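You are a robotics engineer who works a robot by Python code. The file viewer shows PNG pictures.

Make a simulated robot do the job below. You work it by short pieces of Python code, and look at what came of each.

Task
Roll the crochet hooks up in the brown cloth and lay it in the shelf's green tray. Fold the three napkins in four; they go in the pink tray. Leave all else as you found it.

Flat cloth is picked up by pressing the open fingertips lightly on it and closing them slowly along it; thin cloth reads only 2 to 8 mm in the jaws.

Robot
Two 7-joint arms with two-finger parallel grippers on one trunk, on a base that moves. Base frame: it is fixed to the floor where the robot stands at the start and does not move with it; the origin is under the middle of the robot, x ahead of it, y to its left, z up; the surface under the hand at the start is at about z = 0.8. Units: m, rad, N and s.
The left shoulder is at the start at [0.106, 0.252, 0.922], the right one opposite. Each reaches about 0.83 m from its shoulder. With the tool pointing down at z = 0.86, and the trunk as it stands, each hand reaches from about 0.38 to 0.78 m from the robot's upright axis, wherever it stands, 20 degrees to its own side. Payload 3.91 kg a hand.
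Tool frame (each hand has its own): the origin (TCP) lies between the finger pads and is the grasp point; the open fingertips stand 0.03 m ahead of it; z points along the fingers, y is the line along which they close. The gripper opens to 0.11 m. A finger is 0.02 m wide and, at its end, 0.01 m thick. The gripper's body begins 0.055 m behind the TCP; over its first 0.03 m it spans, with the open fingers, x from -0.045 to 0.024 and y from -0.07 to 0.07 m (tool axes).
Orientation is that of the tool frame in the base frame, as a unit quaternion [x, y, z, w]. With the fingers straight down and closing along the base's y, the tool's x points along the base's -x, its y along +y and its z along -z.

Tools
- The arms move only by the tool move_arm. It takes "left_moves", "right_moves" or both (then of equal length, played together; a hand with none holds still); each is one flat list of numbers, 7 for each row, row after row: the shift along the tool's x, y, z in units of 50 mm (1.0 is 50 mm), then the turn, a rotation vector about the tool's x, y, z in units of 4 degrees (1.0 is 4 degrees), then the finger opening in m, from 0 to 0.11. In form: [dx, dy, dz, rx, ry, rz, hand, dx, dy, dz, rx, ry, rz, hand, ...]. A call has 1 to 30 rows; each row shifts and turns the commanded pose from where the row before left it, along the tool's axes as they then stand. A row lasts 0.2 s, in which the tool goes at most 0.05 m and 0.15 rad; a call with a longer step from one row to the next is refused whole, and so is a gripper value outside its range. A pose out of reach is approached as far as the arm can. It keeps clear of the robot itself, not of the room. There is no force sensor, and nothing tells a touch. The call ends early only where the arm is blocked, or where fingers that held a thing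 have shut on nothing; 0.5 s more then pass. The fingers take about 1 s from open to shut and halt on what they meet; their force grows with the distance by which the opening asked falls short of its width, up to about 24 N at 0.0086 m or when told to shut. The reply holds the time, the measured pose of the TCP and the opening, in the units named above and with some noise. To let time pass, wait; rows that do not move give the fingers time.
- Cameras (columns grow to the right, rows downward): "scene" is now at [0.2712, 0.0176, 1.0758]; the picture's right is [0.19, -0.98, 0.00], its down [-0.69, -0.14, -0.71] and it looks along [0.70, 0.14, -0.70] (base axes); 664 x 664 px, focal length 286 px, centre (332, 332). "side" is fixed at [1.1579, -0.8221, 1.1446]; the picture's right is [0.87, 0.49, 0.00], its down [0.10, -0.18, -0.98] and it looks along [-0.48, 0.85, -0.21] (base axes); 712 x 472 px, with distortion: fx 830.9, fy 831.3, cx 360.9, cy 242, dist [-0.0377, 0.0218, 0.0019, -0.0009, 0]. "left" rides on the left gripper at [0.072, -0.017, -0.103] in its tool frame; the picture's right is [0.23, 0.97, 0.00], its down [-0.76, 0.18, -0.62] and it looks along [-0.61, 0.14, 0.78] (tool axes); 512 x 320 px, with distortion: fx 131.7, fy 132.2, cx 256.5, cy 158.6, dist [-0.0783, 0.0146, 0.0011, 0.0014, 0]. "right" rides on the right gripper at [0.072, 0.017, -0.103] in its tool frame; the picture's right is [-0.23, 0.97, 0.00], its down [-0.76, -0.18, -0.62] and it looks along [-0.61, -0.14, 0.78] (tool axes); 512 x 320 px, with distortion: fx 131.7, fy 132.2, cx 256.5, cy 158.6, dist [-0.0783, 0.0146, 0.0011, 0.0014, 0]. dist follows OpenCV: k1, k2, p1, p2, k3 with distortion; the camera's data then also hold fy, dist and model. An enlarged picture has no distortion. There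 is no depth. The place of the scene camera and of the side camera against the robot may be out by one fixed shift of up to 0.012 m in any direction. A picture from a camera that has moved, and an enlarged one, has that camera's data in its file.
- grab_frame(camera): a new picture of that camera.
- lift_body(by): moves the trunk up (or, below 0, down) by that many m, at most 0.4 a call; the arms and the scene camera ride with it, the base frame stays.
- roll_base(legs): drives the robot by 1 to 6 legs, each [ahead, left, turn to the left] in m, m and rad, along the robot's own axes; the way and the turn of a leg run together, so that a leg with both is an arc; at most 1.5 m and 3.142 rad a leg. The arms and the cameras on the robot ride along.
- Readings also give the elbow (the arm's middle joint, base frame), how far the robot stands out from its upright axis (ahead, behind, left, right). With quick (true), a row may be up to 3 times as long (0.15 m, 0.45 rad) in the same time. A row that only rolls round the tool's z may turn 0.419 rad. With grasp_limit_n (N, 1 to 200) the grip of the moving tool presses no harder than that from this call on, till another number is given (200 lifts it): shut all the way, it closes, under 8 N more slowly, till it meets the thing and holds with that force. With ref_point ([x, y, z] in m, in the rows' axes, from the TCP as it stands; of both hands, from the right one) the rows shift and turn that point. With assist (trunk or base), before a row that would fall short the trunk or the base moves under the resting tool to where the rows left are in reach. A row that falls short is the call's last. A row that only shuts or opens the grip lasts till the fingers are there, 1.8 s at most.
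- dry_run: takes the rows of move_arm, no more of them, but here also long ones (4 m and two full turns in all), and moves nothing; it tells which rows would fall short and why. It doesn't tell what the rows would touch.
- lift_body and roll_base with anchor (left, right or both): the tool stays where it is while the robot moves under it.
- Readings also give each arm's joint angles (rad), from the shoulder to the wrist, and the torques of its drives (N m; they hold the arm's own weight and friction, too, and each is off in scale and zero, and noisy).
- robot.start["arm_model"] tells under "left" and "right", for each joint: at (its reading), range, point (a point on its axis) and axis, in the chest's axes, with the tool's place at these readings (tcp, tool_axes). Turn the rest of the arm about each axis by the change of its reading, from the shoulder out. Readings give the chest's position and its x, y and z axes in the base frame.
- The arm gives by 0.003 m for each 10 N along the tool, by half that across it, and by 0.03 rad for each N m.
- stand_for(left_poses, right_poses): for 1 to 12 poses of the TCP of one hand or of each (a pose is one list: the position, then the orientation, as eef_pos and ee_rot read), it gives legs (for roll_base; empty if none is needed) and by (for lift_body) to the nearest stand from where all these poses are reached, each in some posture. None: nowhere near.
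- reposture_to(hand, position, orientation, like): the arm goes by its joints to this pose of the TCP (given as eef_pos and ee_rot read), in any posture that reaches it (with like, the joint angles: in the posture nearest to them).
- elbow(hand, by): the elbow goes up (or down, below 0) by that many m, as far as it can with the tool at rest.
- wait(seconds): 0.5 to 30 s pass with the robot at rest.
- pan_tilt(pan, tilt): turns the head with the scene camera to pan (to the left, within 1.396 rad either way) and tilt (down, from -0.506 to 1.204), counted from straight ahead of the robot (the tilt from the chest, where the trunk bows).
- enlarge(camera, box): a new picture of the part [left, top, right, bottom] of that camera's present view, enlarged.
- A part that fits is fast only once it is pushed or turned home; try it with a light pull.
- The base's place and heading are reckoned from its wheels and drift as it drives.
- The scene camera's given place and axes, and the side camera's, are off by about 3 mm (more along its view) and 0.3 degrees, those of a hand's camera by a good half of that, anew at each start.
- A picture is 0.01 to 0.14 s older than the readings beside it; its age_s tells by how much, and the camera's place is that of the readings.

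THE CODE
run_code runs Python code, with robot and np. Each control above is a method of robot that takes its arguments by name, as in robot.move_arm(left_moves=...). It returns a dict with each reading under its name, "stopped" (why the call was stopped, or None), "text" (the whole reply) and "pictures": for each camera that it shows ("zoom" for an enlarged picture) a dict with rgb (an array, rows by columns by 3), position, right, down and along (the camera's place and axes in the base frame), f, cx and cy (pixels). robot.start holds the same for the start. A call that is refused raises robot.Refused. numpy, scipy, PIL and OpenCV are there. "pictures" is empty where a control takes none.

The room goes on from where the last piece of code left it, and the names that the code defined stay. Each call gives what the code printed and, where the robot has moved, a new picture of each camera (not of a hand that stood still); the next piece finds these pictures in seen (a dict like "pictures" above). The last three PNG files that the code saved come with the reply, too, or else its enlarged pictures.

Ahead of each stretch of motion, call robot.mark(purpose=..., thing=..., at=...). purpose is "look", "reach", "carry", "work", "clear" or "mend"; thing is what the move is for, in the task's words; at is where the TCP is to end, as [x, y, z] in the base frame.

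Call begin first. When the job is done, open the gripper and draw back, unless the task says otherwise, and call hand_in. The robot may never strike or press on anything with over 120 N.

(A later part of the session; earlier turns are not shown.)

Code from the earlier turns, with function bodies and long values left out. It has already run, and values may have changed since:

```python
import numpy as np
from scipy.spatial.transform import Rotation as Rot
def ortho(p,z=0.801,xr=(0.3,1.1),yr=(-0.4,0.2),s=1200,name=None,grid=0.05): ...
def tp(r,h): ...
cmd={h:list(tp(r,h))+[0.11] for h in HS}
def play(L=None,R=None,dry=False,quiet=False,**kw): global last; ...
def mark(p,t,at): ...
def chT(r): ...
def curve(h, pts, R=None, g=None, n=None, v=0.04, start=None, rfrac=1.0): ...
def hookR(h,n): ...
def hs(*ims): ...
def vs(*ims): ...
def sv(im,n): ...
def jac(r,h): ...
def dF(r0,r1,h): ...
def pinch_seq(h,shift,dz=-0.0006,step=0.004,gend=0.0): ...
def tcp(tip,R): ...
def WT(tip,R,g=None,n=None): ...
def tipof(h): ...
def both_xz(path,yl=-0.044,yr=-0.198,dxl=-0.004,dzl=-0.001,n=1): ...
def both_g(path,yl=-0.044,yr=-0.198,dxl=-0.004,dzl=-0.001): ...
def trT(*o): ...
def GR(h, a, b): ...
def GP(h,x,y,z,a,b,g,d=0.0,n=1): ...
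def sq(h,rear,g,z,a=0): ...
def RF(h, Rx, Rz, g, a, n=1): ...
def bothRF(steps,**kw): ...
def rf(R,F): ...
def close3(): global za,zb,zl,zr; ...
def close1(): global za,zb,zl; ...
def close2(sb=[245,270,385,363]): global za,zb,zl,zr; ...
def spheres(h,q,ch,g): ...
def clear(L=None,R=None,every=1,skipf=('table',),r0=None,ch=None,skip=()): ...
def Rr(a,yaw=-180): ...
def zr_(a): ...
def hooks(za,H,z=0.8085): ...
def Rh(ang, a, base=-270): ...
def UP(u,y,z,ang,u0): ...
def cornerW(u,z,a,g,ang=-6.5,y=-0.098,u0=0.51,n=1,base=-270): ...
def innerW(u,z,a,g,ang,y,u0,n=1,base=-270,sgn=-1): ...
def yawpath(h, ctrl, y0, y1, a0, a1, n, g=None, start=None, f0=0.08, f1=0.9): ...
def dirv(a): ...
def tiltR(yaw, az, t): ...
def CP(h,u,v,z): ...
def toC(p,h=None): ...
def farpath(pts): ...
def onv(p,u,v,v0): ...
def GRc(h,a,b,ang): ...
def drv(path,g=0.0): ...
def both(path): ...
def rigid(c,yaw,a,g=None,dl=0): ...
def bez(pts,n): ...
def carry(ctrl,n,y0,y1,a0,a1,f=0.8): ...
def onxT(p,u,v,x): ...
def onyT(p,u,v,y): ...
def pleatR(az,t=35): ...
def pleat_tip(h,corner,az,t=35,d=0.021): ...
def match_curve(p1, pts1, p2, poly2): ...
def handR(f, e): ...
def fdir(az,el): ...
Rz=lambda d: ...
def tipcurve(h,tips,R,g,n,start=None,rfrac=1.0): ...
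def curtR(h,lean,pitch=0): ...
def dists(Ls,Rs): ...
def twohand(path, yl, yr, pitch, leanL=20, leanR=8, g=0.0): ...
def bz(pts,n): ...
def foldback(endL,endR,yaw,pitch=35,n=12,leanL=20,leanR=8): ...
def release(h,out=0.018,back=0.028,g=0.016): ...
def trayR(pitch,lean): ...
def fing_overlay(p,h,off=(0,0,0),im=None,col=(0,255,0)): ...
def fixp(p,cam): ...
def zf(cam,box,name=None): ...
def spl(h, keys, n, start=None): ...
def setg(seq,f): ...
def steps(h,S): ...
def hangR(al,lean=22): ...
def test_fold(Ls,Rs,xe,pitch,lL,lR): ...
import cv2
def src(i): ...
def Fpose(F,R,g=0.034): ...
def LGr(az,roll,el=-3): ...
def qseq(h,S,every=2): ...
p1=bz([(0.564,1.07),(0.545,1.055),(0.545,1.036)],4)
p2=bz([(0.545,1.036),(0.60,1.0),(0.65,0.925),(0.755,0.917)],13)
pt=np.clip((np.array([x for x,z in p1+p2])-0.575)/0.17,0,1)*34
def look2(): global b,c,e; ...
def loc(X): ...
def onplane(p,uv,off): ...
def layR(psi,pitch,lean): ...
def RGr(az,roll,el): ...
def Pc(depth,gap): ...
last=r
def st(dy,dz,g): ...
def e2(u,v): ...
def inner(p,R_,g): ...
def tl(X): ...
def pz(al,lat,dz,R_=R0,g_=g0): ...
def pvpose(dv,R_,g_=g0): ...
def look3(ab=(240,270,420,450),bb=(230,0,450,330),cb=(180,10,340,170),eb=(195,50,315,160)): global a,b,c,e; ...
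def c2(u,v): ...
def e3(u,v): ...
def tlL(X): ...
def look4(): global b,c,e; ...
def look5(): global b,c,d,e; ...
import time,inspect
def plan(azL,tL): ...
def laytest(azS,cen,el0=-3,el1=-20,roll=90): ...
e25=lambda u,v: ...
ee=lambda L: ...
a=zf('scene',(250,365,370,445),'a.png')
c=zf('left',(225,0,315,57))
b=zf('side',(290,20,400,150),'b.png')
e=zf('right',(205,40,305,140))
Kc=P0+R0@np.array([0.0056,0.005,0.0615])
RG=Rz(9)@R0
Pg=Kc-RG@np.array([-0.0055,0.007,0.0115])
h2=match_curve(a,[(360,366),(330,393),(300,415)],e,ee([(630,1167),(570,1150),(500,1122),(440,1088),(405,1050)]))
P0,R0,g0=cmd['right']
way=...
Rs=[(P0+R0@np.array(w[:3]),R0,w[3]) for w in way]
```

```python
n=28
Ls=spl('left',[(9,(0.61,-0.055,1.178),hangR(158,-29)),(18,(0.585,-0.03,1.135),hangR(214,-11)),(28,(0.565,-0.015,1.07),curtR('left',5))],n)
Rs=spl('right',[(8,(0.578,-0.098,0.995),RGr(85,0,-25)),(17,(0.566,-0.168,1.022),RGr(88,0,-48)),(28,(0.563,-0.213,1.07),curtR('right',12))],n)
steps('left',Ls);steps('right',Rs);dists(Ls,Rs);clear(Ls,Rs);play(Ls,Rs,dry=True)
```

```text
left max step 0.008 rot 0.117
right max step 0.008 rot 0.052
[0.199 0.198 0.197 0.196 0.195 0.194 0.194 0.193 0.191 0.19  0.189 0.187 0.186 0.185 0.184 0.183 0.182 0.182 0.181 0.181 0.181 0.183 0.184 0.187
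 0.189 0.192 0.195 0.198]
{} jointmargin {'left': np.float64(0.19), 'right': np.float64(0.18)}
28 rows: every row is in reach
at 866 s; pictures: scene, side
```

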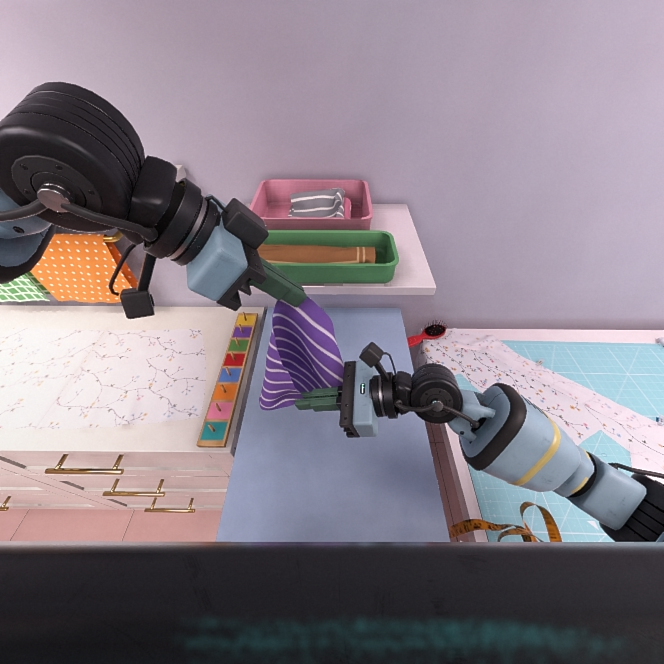

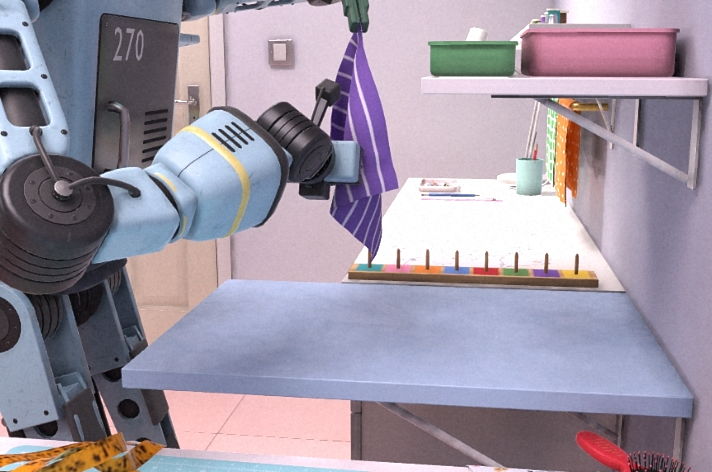

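```python
Ls=spl('left',[(9,(0.61,-0.053,1.178),hangR(158,-29)),(18,(0.585,-0.024,1.135),hangR(214,-11)),(28,(0.565,-0.006,1.07),curtR('left',5))],n)
Rs=spl('right',[(8,(0.578,-0.10,0.995),RGr(85,0,-25)),(17,(0.566,-0.174,1.022),RGr(88,0,-48)),(28,(0.563,-0.222,1.072),curtR('right',12))],n)
dists(Ls,Rs)
mark('work','purple napkin',Ls[-1][0])
r=play(Ls,Rs);time.sleep(2)
look3((220,280,460,520),(200,80,480,330),(150,10,370,170),(140,10,360,170))
```

```text
[0.199 0.198 0.197 0.196 0.195 0.195 0.194 0.193 0.193 0.192 0.191 0.191 0.19  0.19  0.19  0.191 0.191 0.191 0.192 0.193 0.195 0.197 0.199 0.202
 0.206 0.209 0.213 0.216]
l P [ 0.5643 -0.001   1.1015] err [-0.7  2.3  1.6] rot0.4 g 0.0017 q [ 1.94  0.66 -1.73  2.25 -1.41  1.35 -0.01] elb [0.53 0.32 1.32]
r P [ 0.5655 -0.2301  1.1018] err [ 2.5 -1.8  0.5] rot0.6 g 0.0017 q [ 1.3   0.67 -1.04  2.29 -1.61  1.77 -0.05] elb [ 0.52 -0.55  1.17]
at 872 s; pictures: scene, right, left, side, a.png, b.png, c.png
```

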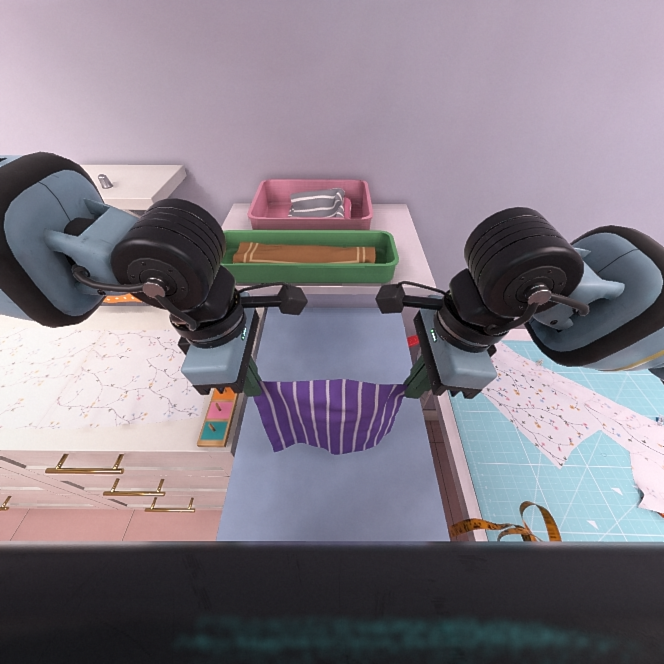

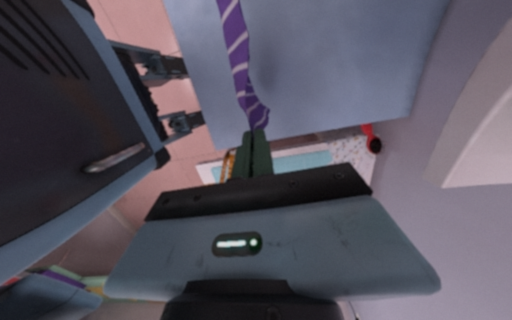

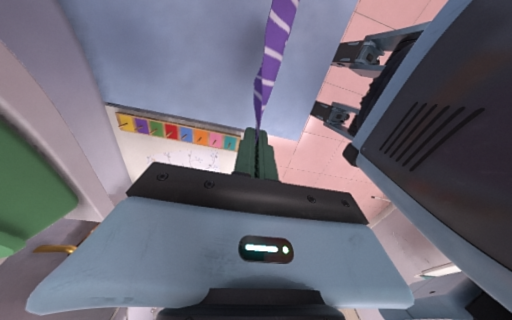

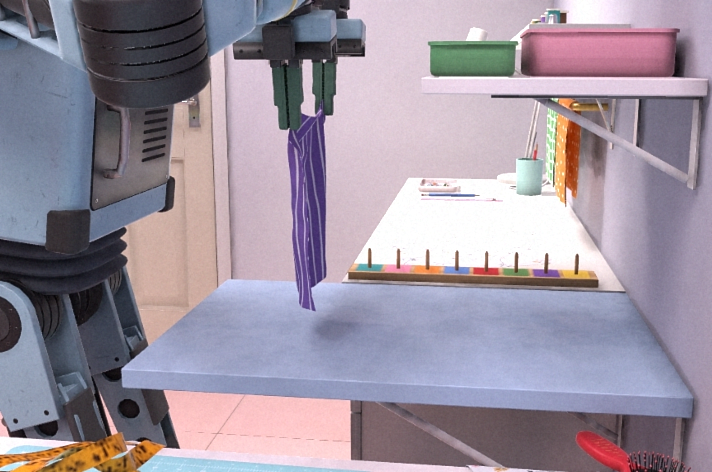

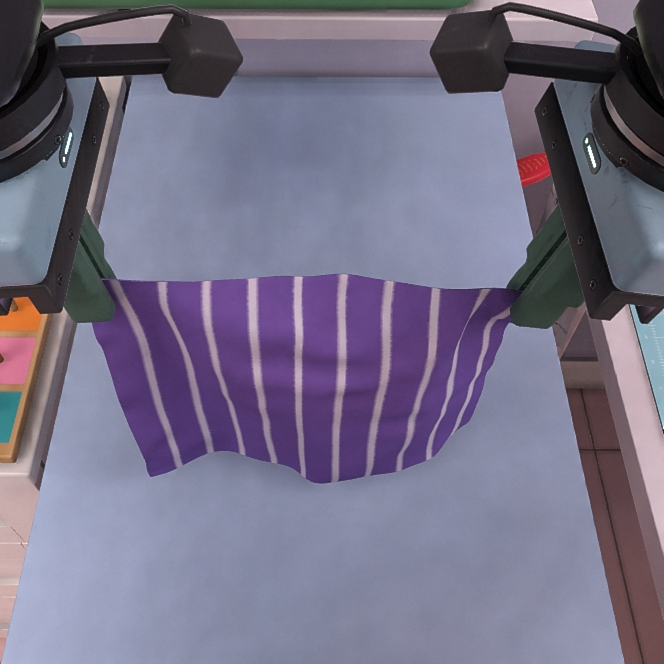

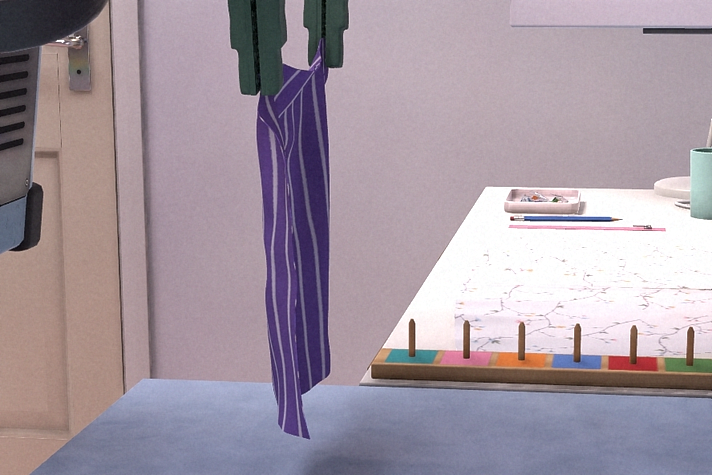

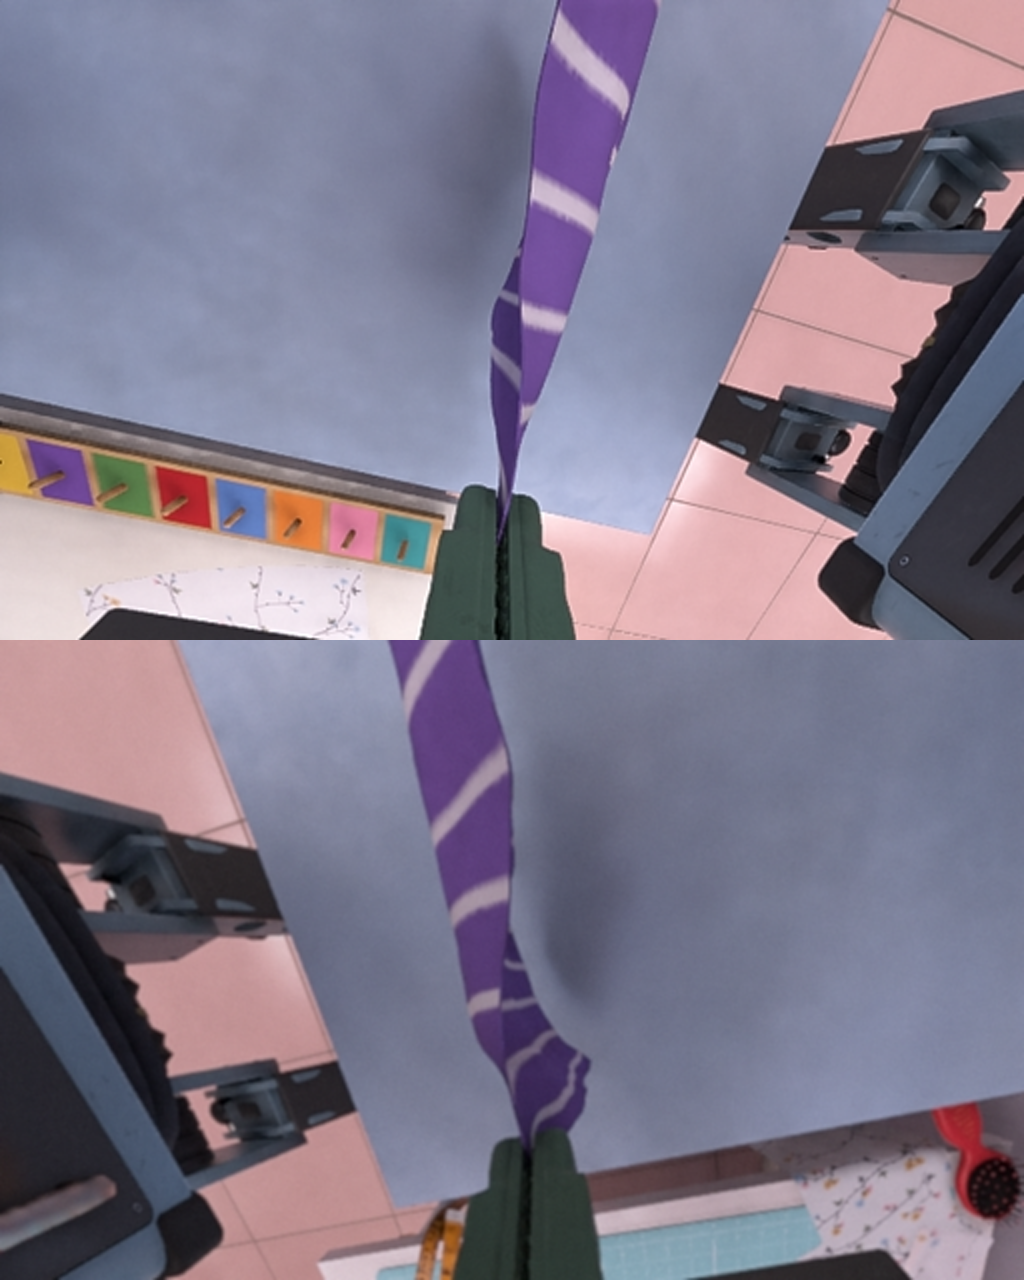

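```python
h1=match_curve(a,[(106,279),(135,281),(162,282),(206,281),(252,279),(298,277)],c,np.array([(494,570),(500,540),(514,470),(520,420),(522,313),(527,230),(533,187),(540,90),(555,28),(560,0)])/2)
h2=match_curve(a,[(343,274),(389,280),(436,288),(484,289),(515,290)],e,ee([(526,1200),(528,1150),(518,1105),(508,1070),(500,998),(508,930),(512,860),(511,780),(505,750),(480,650)]))
H=np.vstack([h1,h2]);print('slack',np.linalg.norm(np.diff(H,axis=0),axis=1).sum()-np.linalg.norm(H[0]-H[-1]),'len',np.linalg.norm(np.diff(H,axis=0),axis=1).sum())
print('bottom L',trT((a,150,476),(b,330,372)),'bottom R',trT((a,468,422),(b,309,439),e3(590,1060)))
yl=np.r_[np.linspace(-0.006,-0.002,5)[1:],[-0.002]*13];yr=np.r_[np.linspace(-0.222,-0.2255,5)[1:],[-0.2255]*13]
Ls,Rs=twohand(p1+p2,yl,yr,pt,5,12);clear(Ls,Rs);test_fold(Ls,Rs,0.64,28,5,12)
```

```text
(106, 279) [252. 260.] [ 0.5601 -0.0109  1.0947] [0.0001, 0.0001]
(135, 281) [257. 234.] [ 0.5605 -0.0248  1.0923] [0.0001, 0.0001]
(162, 282) [260. 207.] [ 0.5619 -0.0374  1.0891] [0.0, 0.0]
(206, 281) [261. 157.] [ 0.5664 -0.0582  1.0829] [0.0002, 0.0002]
(252, 279) [267.  91.] [ 0.5697 -0.0816  1.0798] [0.0001, 0.0001]
(298, 277) [278.  11.] [ 0.5716 -0.105   1.0786] [0.0001, 0.0001]
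(343, 274) [250.  45.] [ 0.5716 -0.1283  1.0818] [0.0, 0.0]
(389, 280) [256. 115.] [ 0.5683 -0.1518  1.0816] [0.0, 0.0]
(436, 288) [251. 173.] [ 0.5607 -0.1744  1.0866] [0.0, 0.0]
(484, 289) [256. 223.] [ 0.5582 -0.1975  1.0899] [0.0, 0.0]
(515, 290) [263. 250.] [ 0.5582 -0.2128  1.0891] [0.0002, 0.0002]
slack 0.005097130790717247 len 0.20701845814476014
bottom L (array([0.5565, 0.0072, 0.8331]), [0.0029, 0.0029]) bottom R (array([ 0.5866, -0.2266,  0.8501]), [0.003, 0.0008, 0.0032])
{('left', 'shelf'): (np.float64(0.024), 16, 'wrist'), ('left', 'green'): (np.float64(0.038), 16, 'wrist'), ('right', 'shelf'): (np.float64(0.024), 16, 'wrist')} jointmargin {'left': np.float64(0.19), 'right': np.float64(0.14)}
0.64 28 5 12 29 rows: every row is in reach
at 872 s; pictures: scene, side
```

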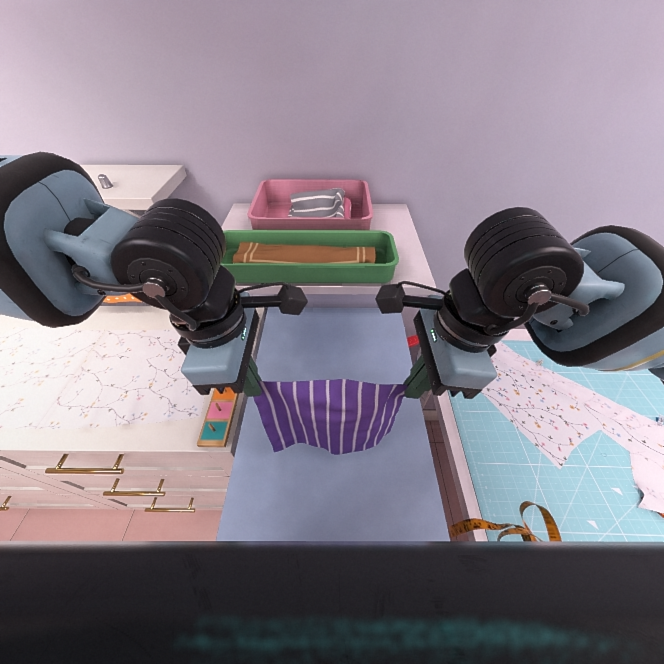

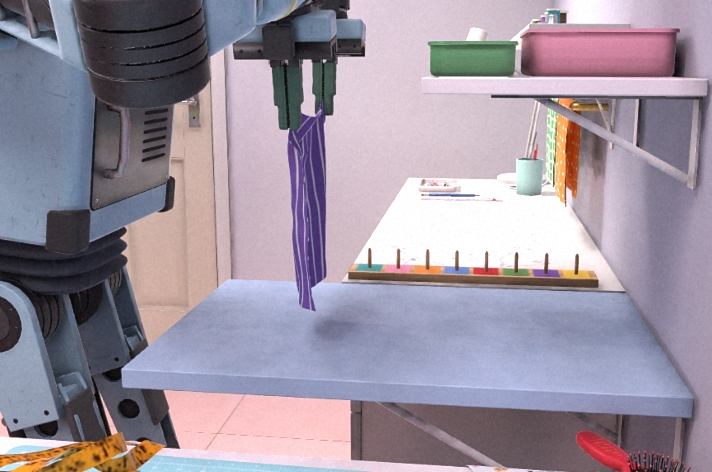

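```python
yl=np.r_[np.linspace(-0.006,-0.0045,5)[1:],[-0.0045]*13];yr=np.r_[np.linspace(-0.222,-0.2235,5)[1:],[-0.2235]*13]
Ls,Rs=twohand(p1+p2,yl,yr,pt,5,12)
Rs=[(p_-0.004*R_[:,2],R_,g_) for p_,R_,g_ in Rs]
mark('work','purple napkin',Ls[-1][0])
r=play(Ls,Rs)
a=zf('scene',(235,290,435,490),'a.png');b=zf('side',(270,180,530,400),'b.png')
c=zf('left',(200,0,420,180));e=zf('right',(100,0,320,180))
i1=ortho(a,0.802,(0.58,0.74),(-0.26,0.06),2400,None,0.02);i2=ortho(c,0.802,(0.58,0.74),(-0.26,0.06),2400,None,0.02);i3=ortho(e,0.802,(0.58,0.74),(-0.26,0.06),2400,None,0.02)
i2[:,400:]=i3[:,400:];sv(vs(i1,i2),'c.png')
```

```text
l P [ 0.7386 -0.0003  0.9419] err [-1.2  1.6  1.1] rot0.2 g 0.0017 q [ 1.62  0.54 -1.98  1.89 -2.44  1.06  0.1 ] elb [0.56 0.29 1.23]
r P [ 0.7394 -0.2307  0.9459] err [ 3.5 -0.2  0.3] rot0.5 g 0.0017 q [ 1.05  0.66 -1.27  1.92 -2.55  1.2  -0.4 ] elb [ 0.49 -0.54  1.1 ]
at 876 s; pictures: scene, right, left, side, a.png, b.png, c.png
```

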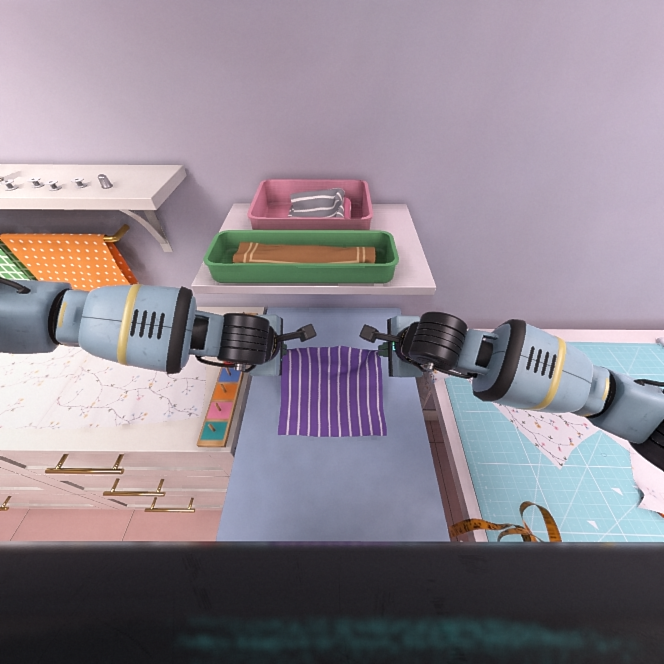

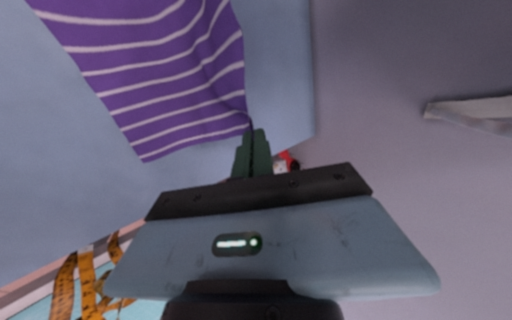

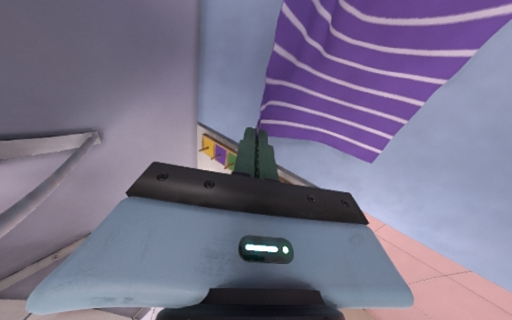

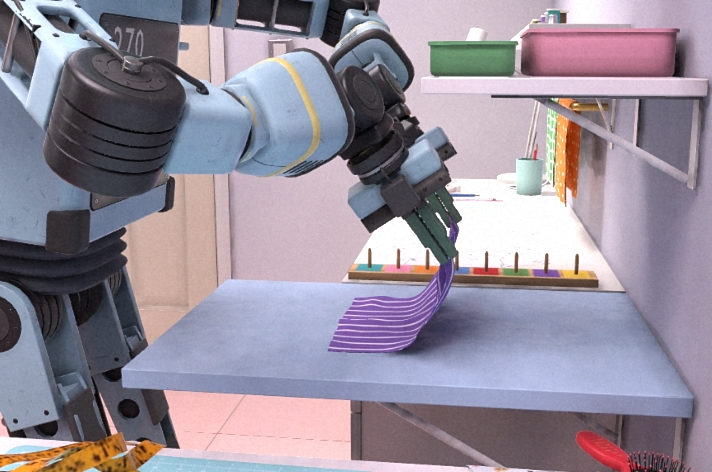

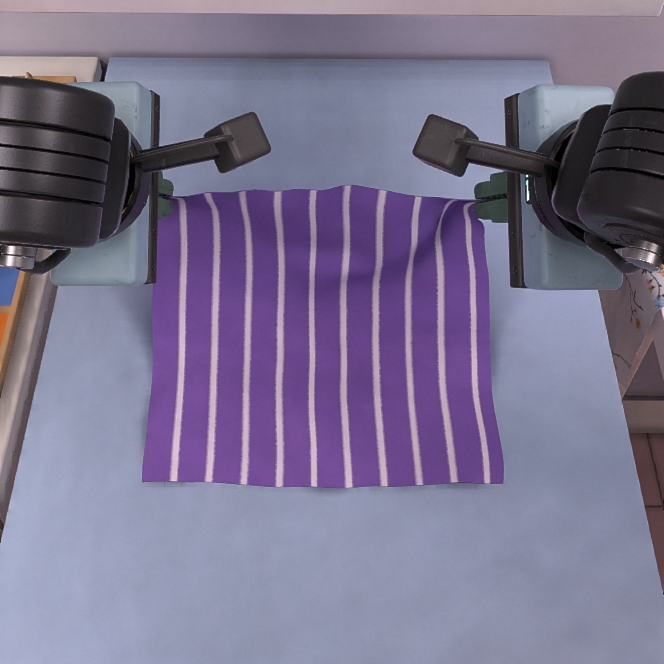

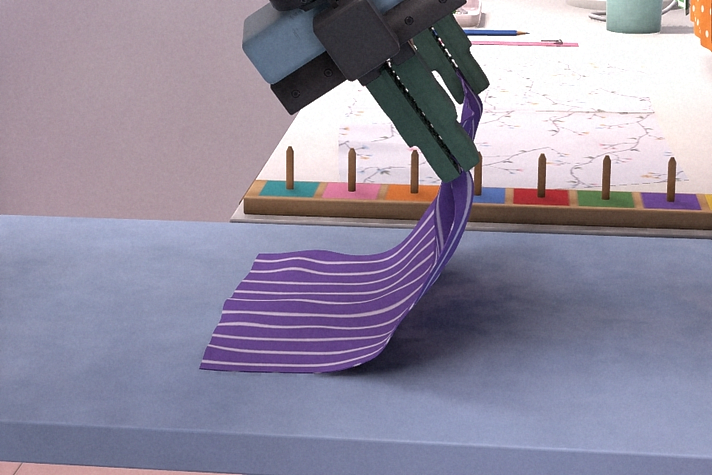

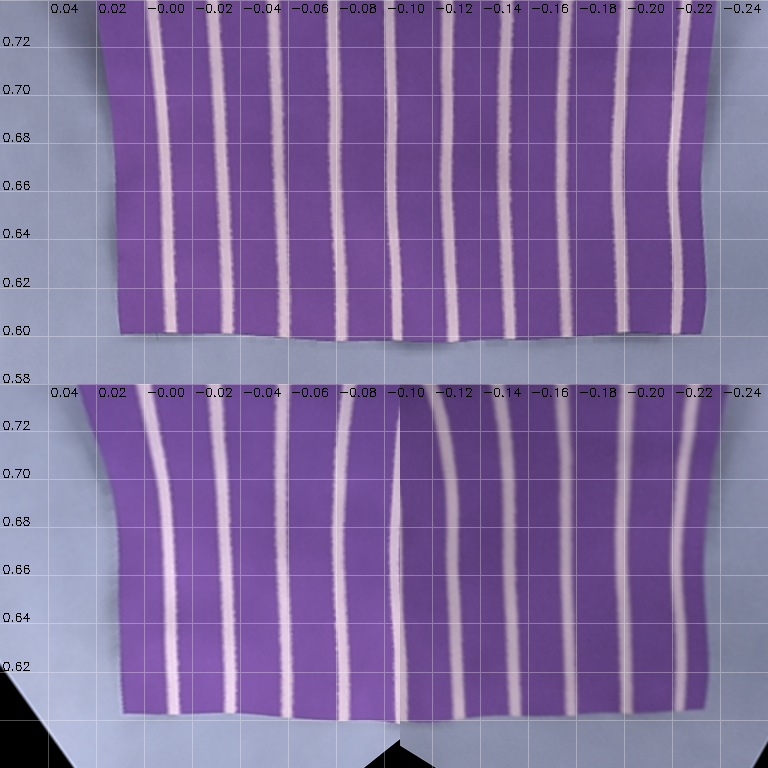

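```python
L3,R3=foldback((0.638,-0.0035,0.818),(0.6345,-0.2222,0.823),0.3,pitch=28,leanL=5,leanR=12)
dists(L3,R3);clear(L3,R3)
mark('work','purple napkin',L3[-1][0])
r=play(L3,R3)
a=zf('scene',(245,330,425,510));b=zf('side',(280,220,480,400),'b.png')
c=zf('left',(190,30,340,180));e=zf('right',(180,30,330,180))
i1=ortho(a,0.805,(0.58,0.75),(-0.26,0.06),2400,None,0.02);i2=ortho(c,0.805,(0.58,0.75),(-0.26,0.06),2400,None,0.02);i3=ortho(e,0.805,(0.58,0.75),(-0.26,0.06),2400,None,0.02)
sv(vs(i1,np.maximum(i2,i3)),'a.png')
```

```text
[0.22  0.22  0.22  0.219 0.219 0.219 0.219 0.219 0.219 0.219 0.219 0.219]
{('left', 'shelf'): (np.float64(0.031), 0, 'wrist'), ('right', 'shelf'): (np.float64(0.033), 0, 'wrist')} jointmargin {'left': np.float64(0.15), 'right': np.float64(0.1)}
l P [ 0.6217 -0.      0.8463] err [-2.2  0.9  1.9] rot0.4 g 0.0017 q [ 1.4   0.54 -2.09  2.04 -2.68  1.16  0.34] elb [0.54 0.29 1.16]
r P [ 0.6231 -0.2307  0.8489] err [ 2.3 -2.2 -0. ] rot0.5 g 0.0017 q [ 0.81  0.72 -1.39  2.06 -2.78  1.18 -0.22] elb [ 0.44 -0.56  1.05]
at 879 s; pictures: scene, right, left, side, b.png, a.png
```

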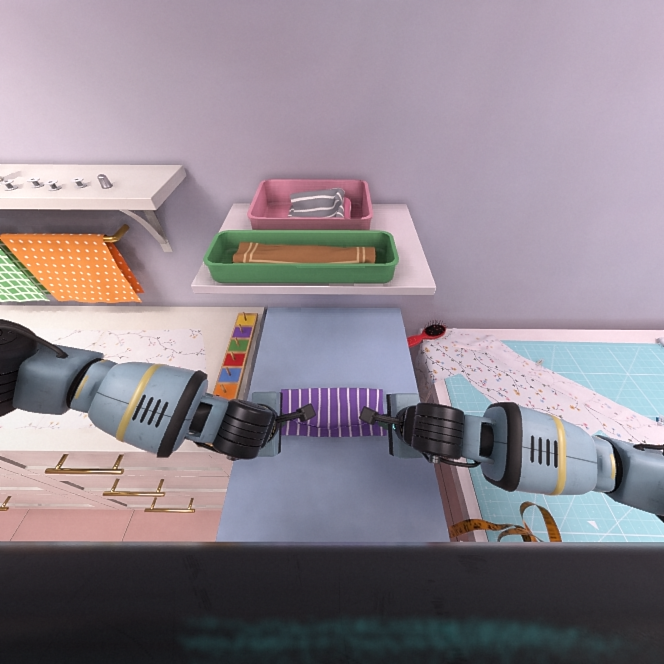

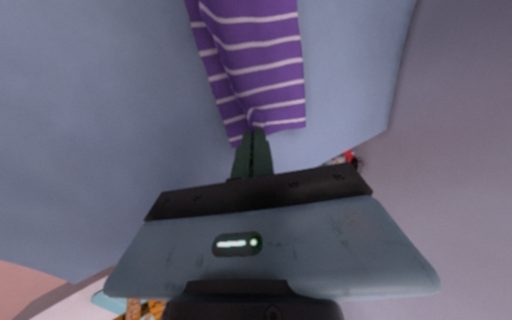

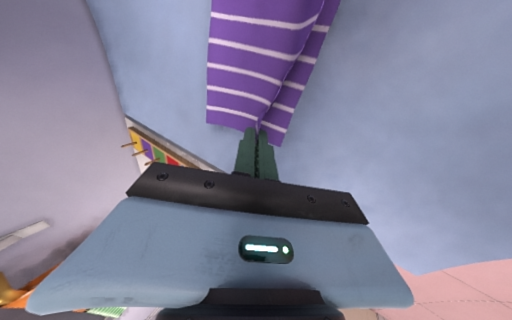

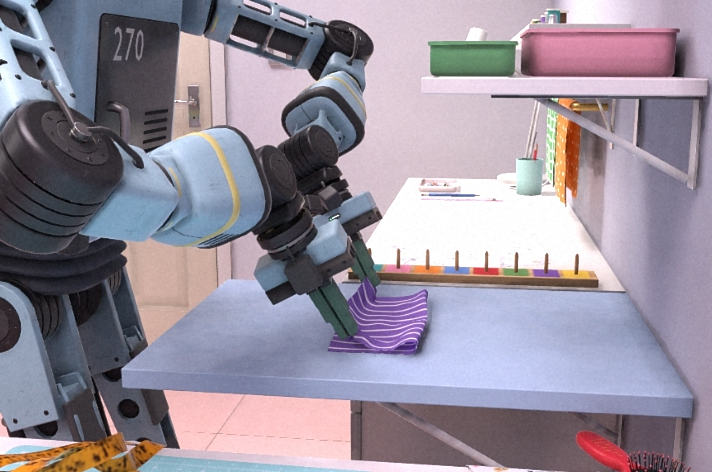

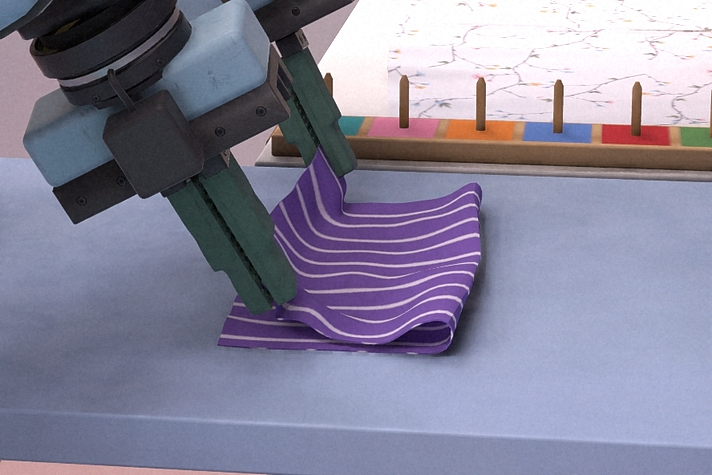

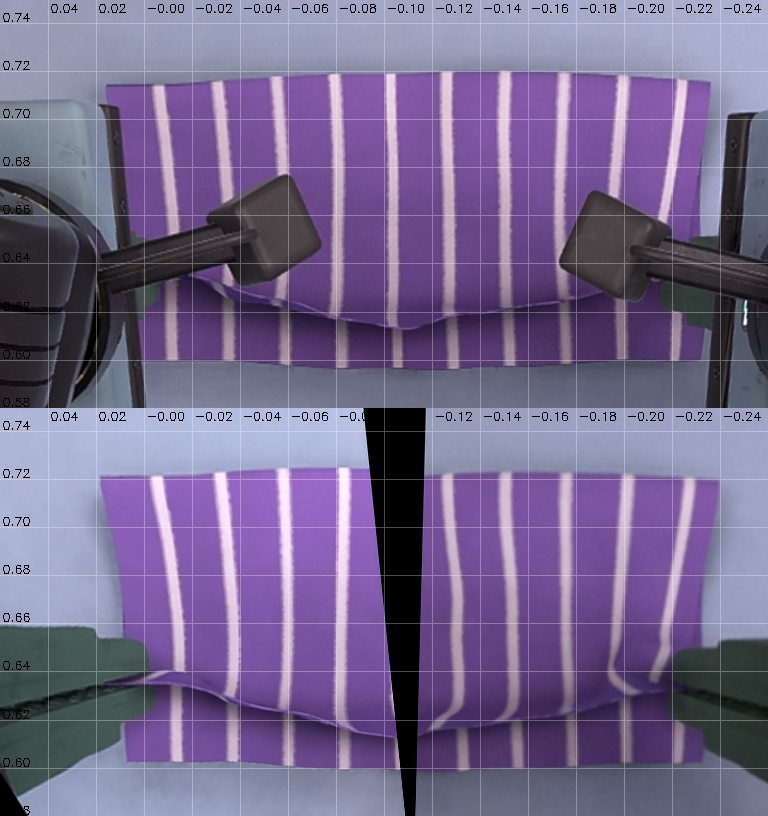

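```python
L4=release('left');R4=release('right')
RP=pleatR(0.5,30)
tl_=L4[-1][0]+0.03*L4[-1][1][:,2]
L4+=tipcurve('left',[tl_+[0.005,0.005,0.05],(0.66,-0.10,0.92),(0.664,-0.115,0.86)],RP,0.067,14,start=L4[-1])
R4+=tipcurve('right',[(0.628,-0.27,0.89),(0.63,-0.31,0.93)],curtR('right',20,20),0.03,7,start=R4[-1])
steps('left',L4);clear(L4,R4)
mark('clear','purple napkin',L4[-1][0])
r=play(L4,R4)
b=zf('side',(300,240,480,380),'b.png');c=zf('left',(130,40,390,240),'c.png');e=zf('right',(190,0,300,125))
i1=ortho(c,0.804,(0.58,0.74),(-0.25,0.03),3600,None,0.01);sv(i1,'a.png')
```

```text
left max step 0.015 rot 0.135
{} jointmargin {'left': np.float64(0.16), 'right': np.float64(0.09)}
l P [ 0.6475 -0.1135  0.8878] err [-1.5  1.6  1.8] rot0.6 g 0.0678 q [ 1.1   0.25 -1.6   1.82 -2.68  1.57  1.61] elb [0.53 0.19 1.08]
r P [ 0.6242 -0.3218  0.9575] err [ 3.9 -1.5  1. ] rot0.8 g 0.0283 q [ 0.98  1.1  -1.23  2.25 -2.15  1.06 -0.5 ] elb [ 0.4  -0.65  1.15]
at 884 s; pictures: scene, right, left, side, b.png, c.png, a.png
```

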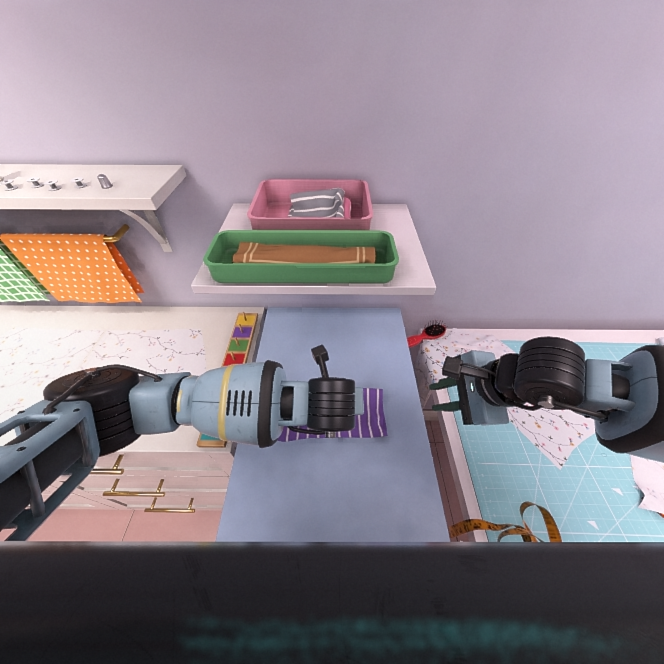

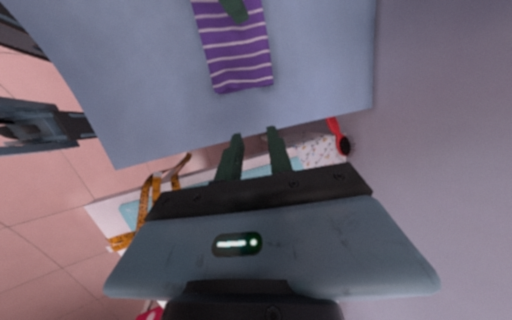

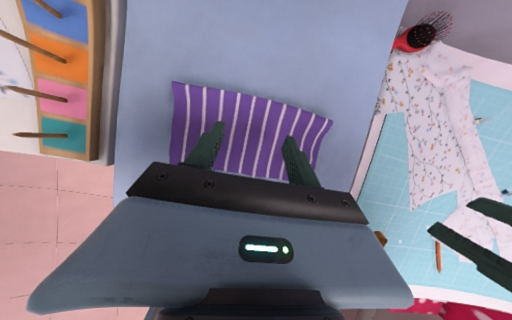

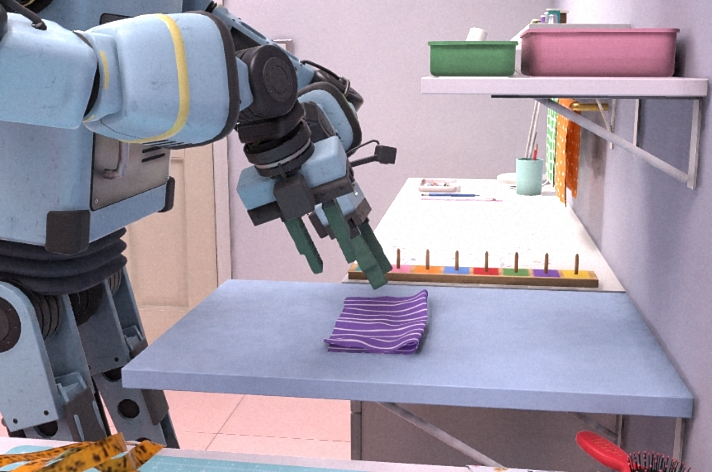

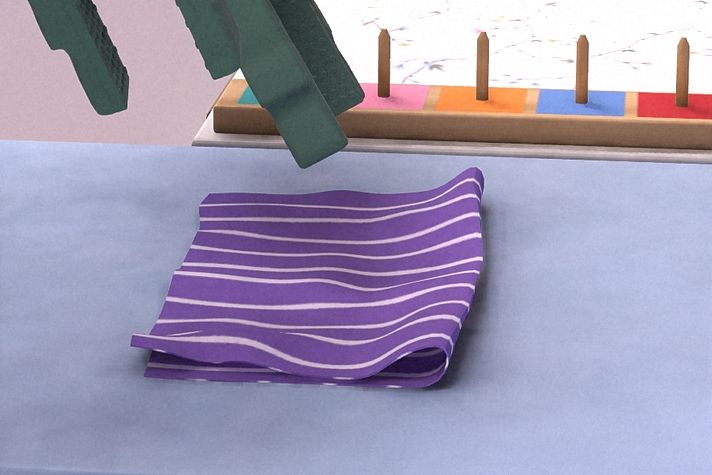

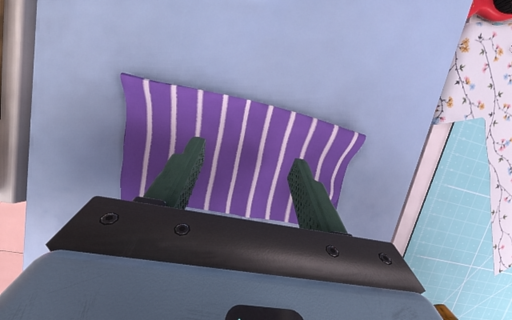

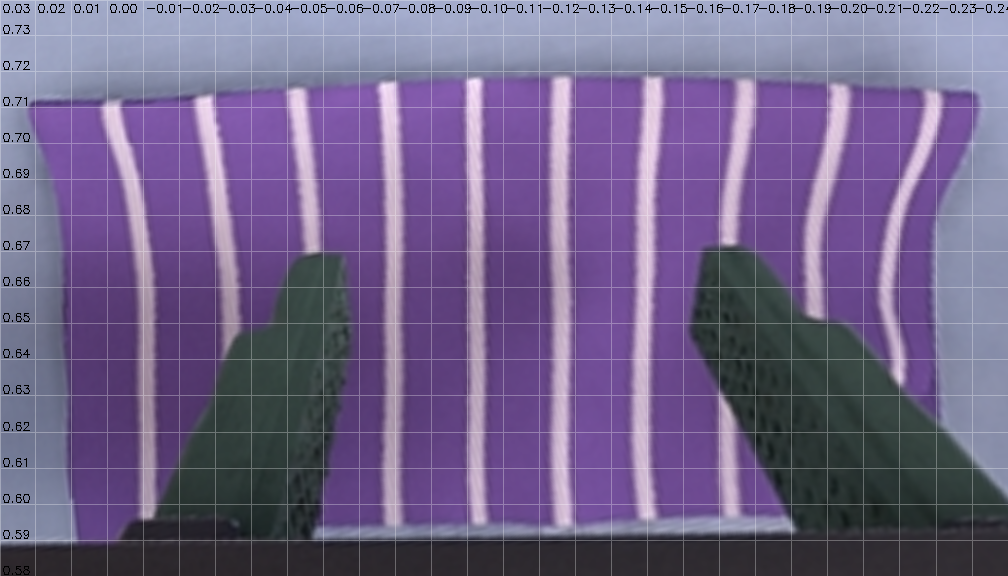

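```python
RP=Rot.from_euler('x',0.3,degrees=True).as_matrix()@pleatR(0.3,30)
tp0=pleat_tip('left',np.array([0.667,-0.114]),0.3,30,0.0);tp0[2]-=0.0030;print(tp0)
Ls=tipcurve('left',[tp0+[0,0,0.03],tp0+[0,0,0.008]],RP,0.067,4)
Ls+=[(tcp(tp0+[0,0,0.003],RP),RP,0.067),(tcp(tp0,RP),RP,0.067)]
clear(Ls,None)
mark('reach','purple napkin',Ls[-1][0])
r=play(Ls,None)
c=zf('left',(110,40,410,220));b=zf('side',(310,270,440,370),'b.png')
i1=ortho(c,0.804,(0.61,0.73),(-0.25,0.03),3600,None,0.01);sv(i1,'a.png')
c=zf('left',(195,95,325,176));i2=ortho(c,0.804,(0.63,0.70),(-0.165,-0.055),9000,None,0.005);sv(i2,'c.png')
```

```text
[ 0.6749 -0.114   0.8017]
{} jointmargin {'left': np.float64(0.29)}
l P [ 0.6579 -0.1137  0.8324] err [-2.   0.5  4.7] rot0.2 g 0.0664 q [ 1.07  0.22 -1.68  1.66 -2.74  1.42  1.62] elb [0.53 0.18 1.06]
r P [ 0.6238 -0.3219  0.957 ] err [ 3.4 -1.7  0.5] rot0.7 g 0.0283 q [ 0.98  1.1  -1.23  2.25 -2.15  1.06 -0.5 ] elb [ 0.4  -0.65  1.15]
at 885 s; pictures: scene, left, side, b.png, a.png, c.png
```

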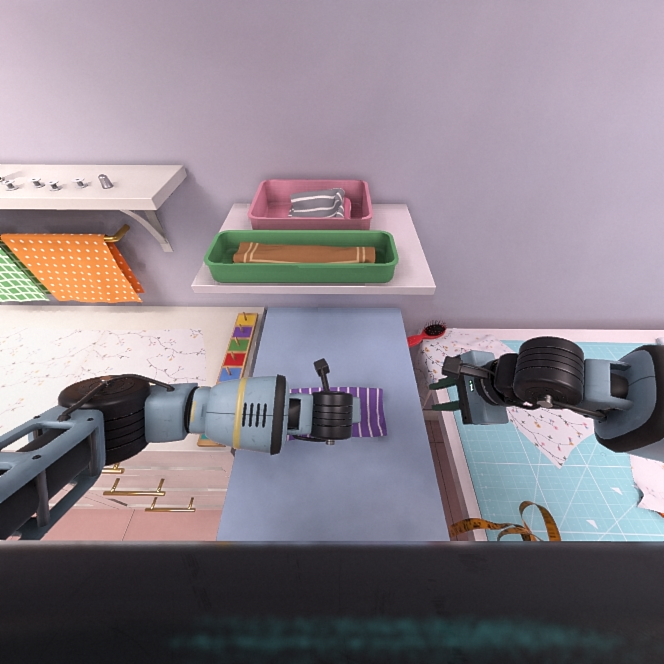

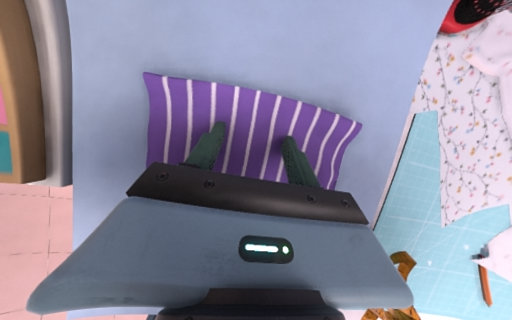

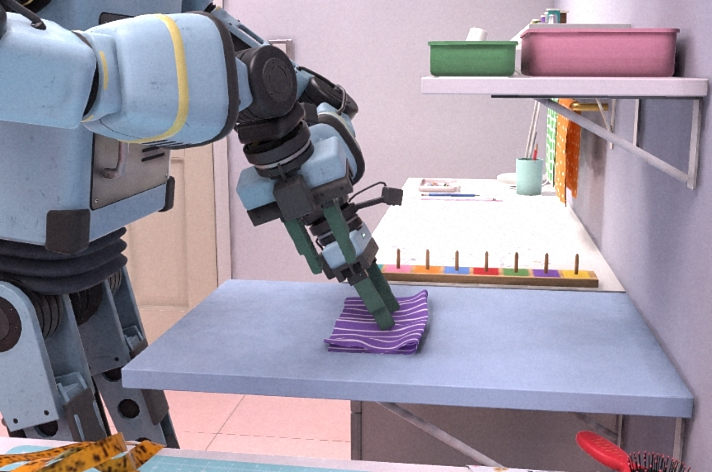

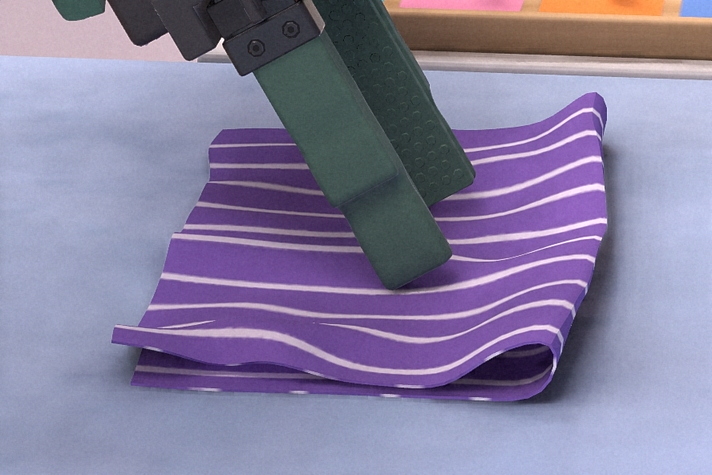

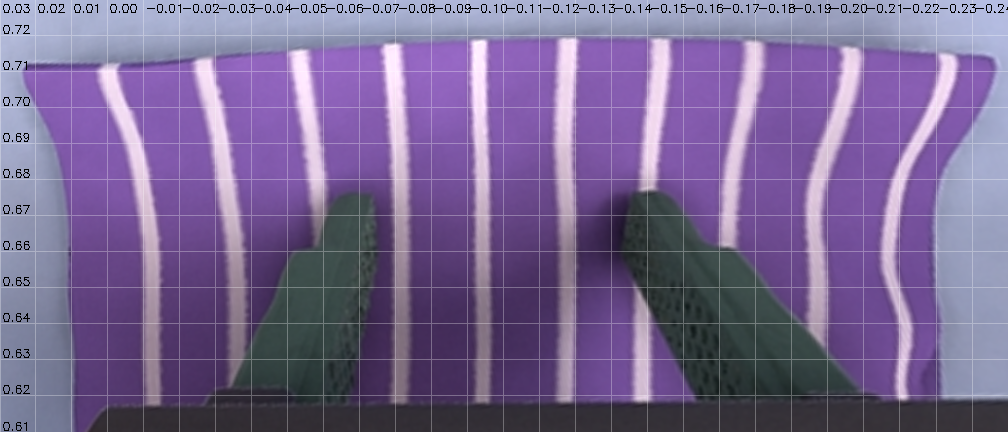

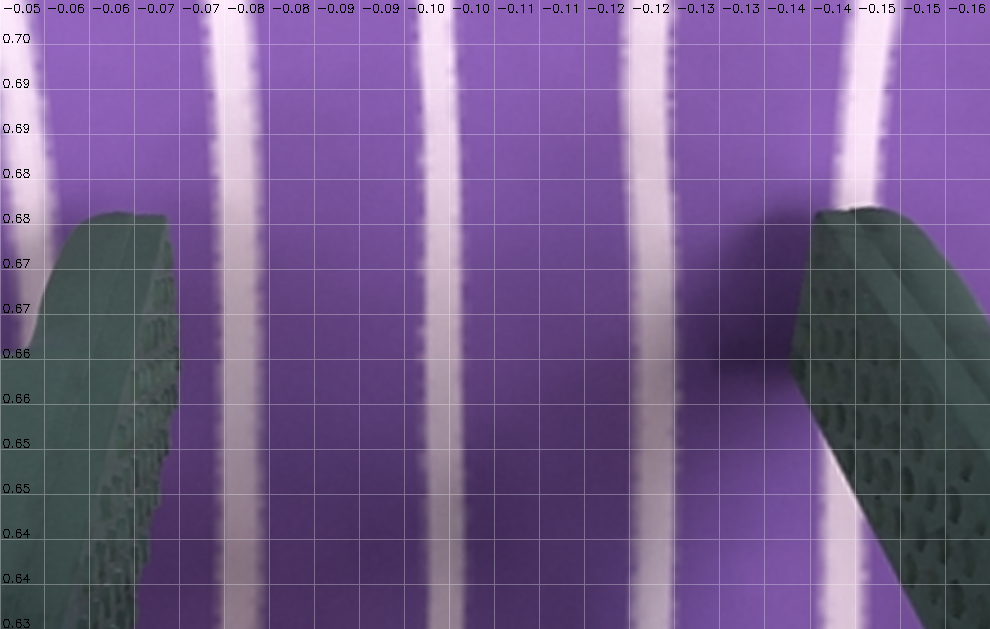

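```python
Ls=[(tcp(tp0,RP),RP,g_) for g_ in np.linspace(0.063,0.020,12)]
mark('work','purple napkin',Ls[-1][0])
r=play(Ls,None)
def lookP():
    global a,b,c,e
    b=zf('side',(320,275,440,365),'b.png');c0=zf('left',(130,55,390,200))
    i1=ortho(c0,0.804,(0.61,0.73),(-0.25,0.03),3600,None,0.01);sv(i1,'a.png')
    c=zf('left',(215,85,305,165));sv(cv2.resize(np.clip(c['rgb']*1.3,0,255).astype(np.uint8),None,fx=2,fy=2,interpolation=cv2.INTER_CUBIC),'c.png')
lookP()
```

```text
l P [ 0.6587 -0.113   0.8323] err [-1.2  1.1  4.6] rot0.3 g 0.0204 q [ 1.07  0.22 -1.68  1.66 -2.74  1.41  1.61] elb [0.53 0.18 1.06]
r P [ 0.6239 -0.3217  0.9577] err [ 3.5 -1.4  1.2] rot0.8 g 0.0283 q [ 0.98  1.1  -1.23  2.25 -2.15  1.06 -0.5 ] elb [ 0.4  -0.65  1.15]
at 890 s; pictures: scene, left, side, b.png, a.png, c.png
```

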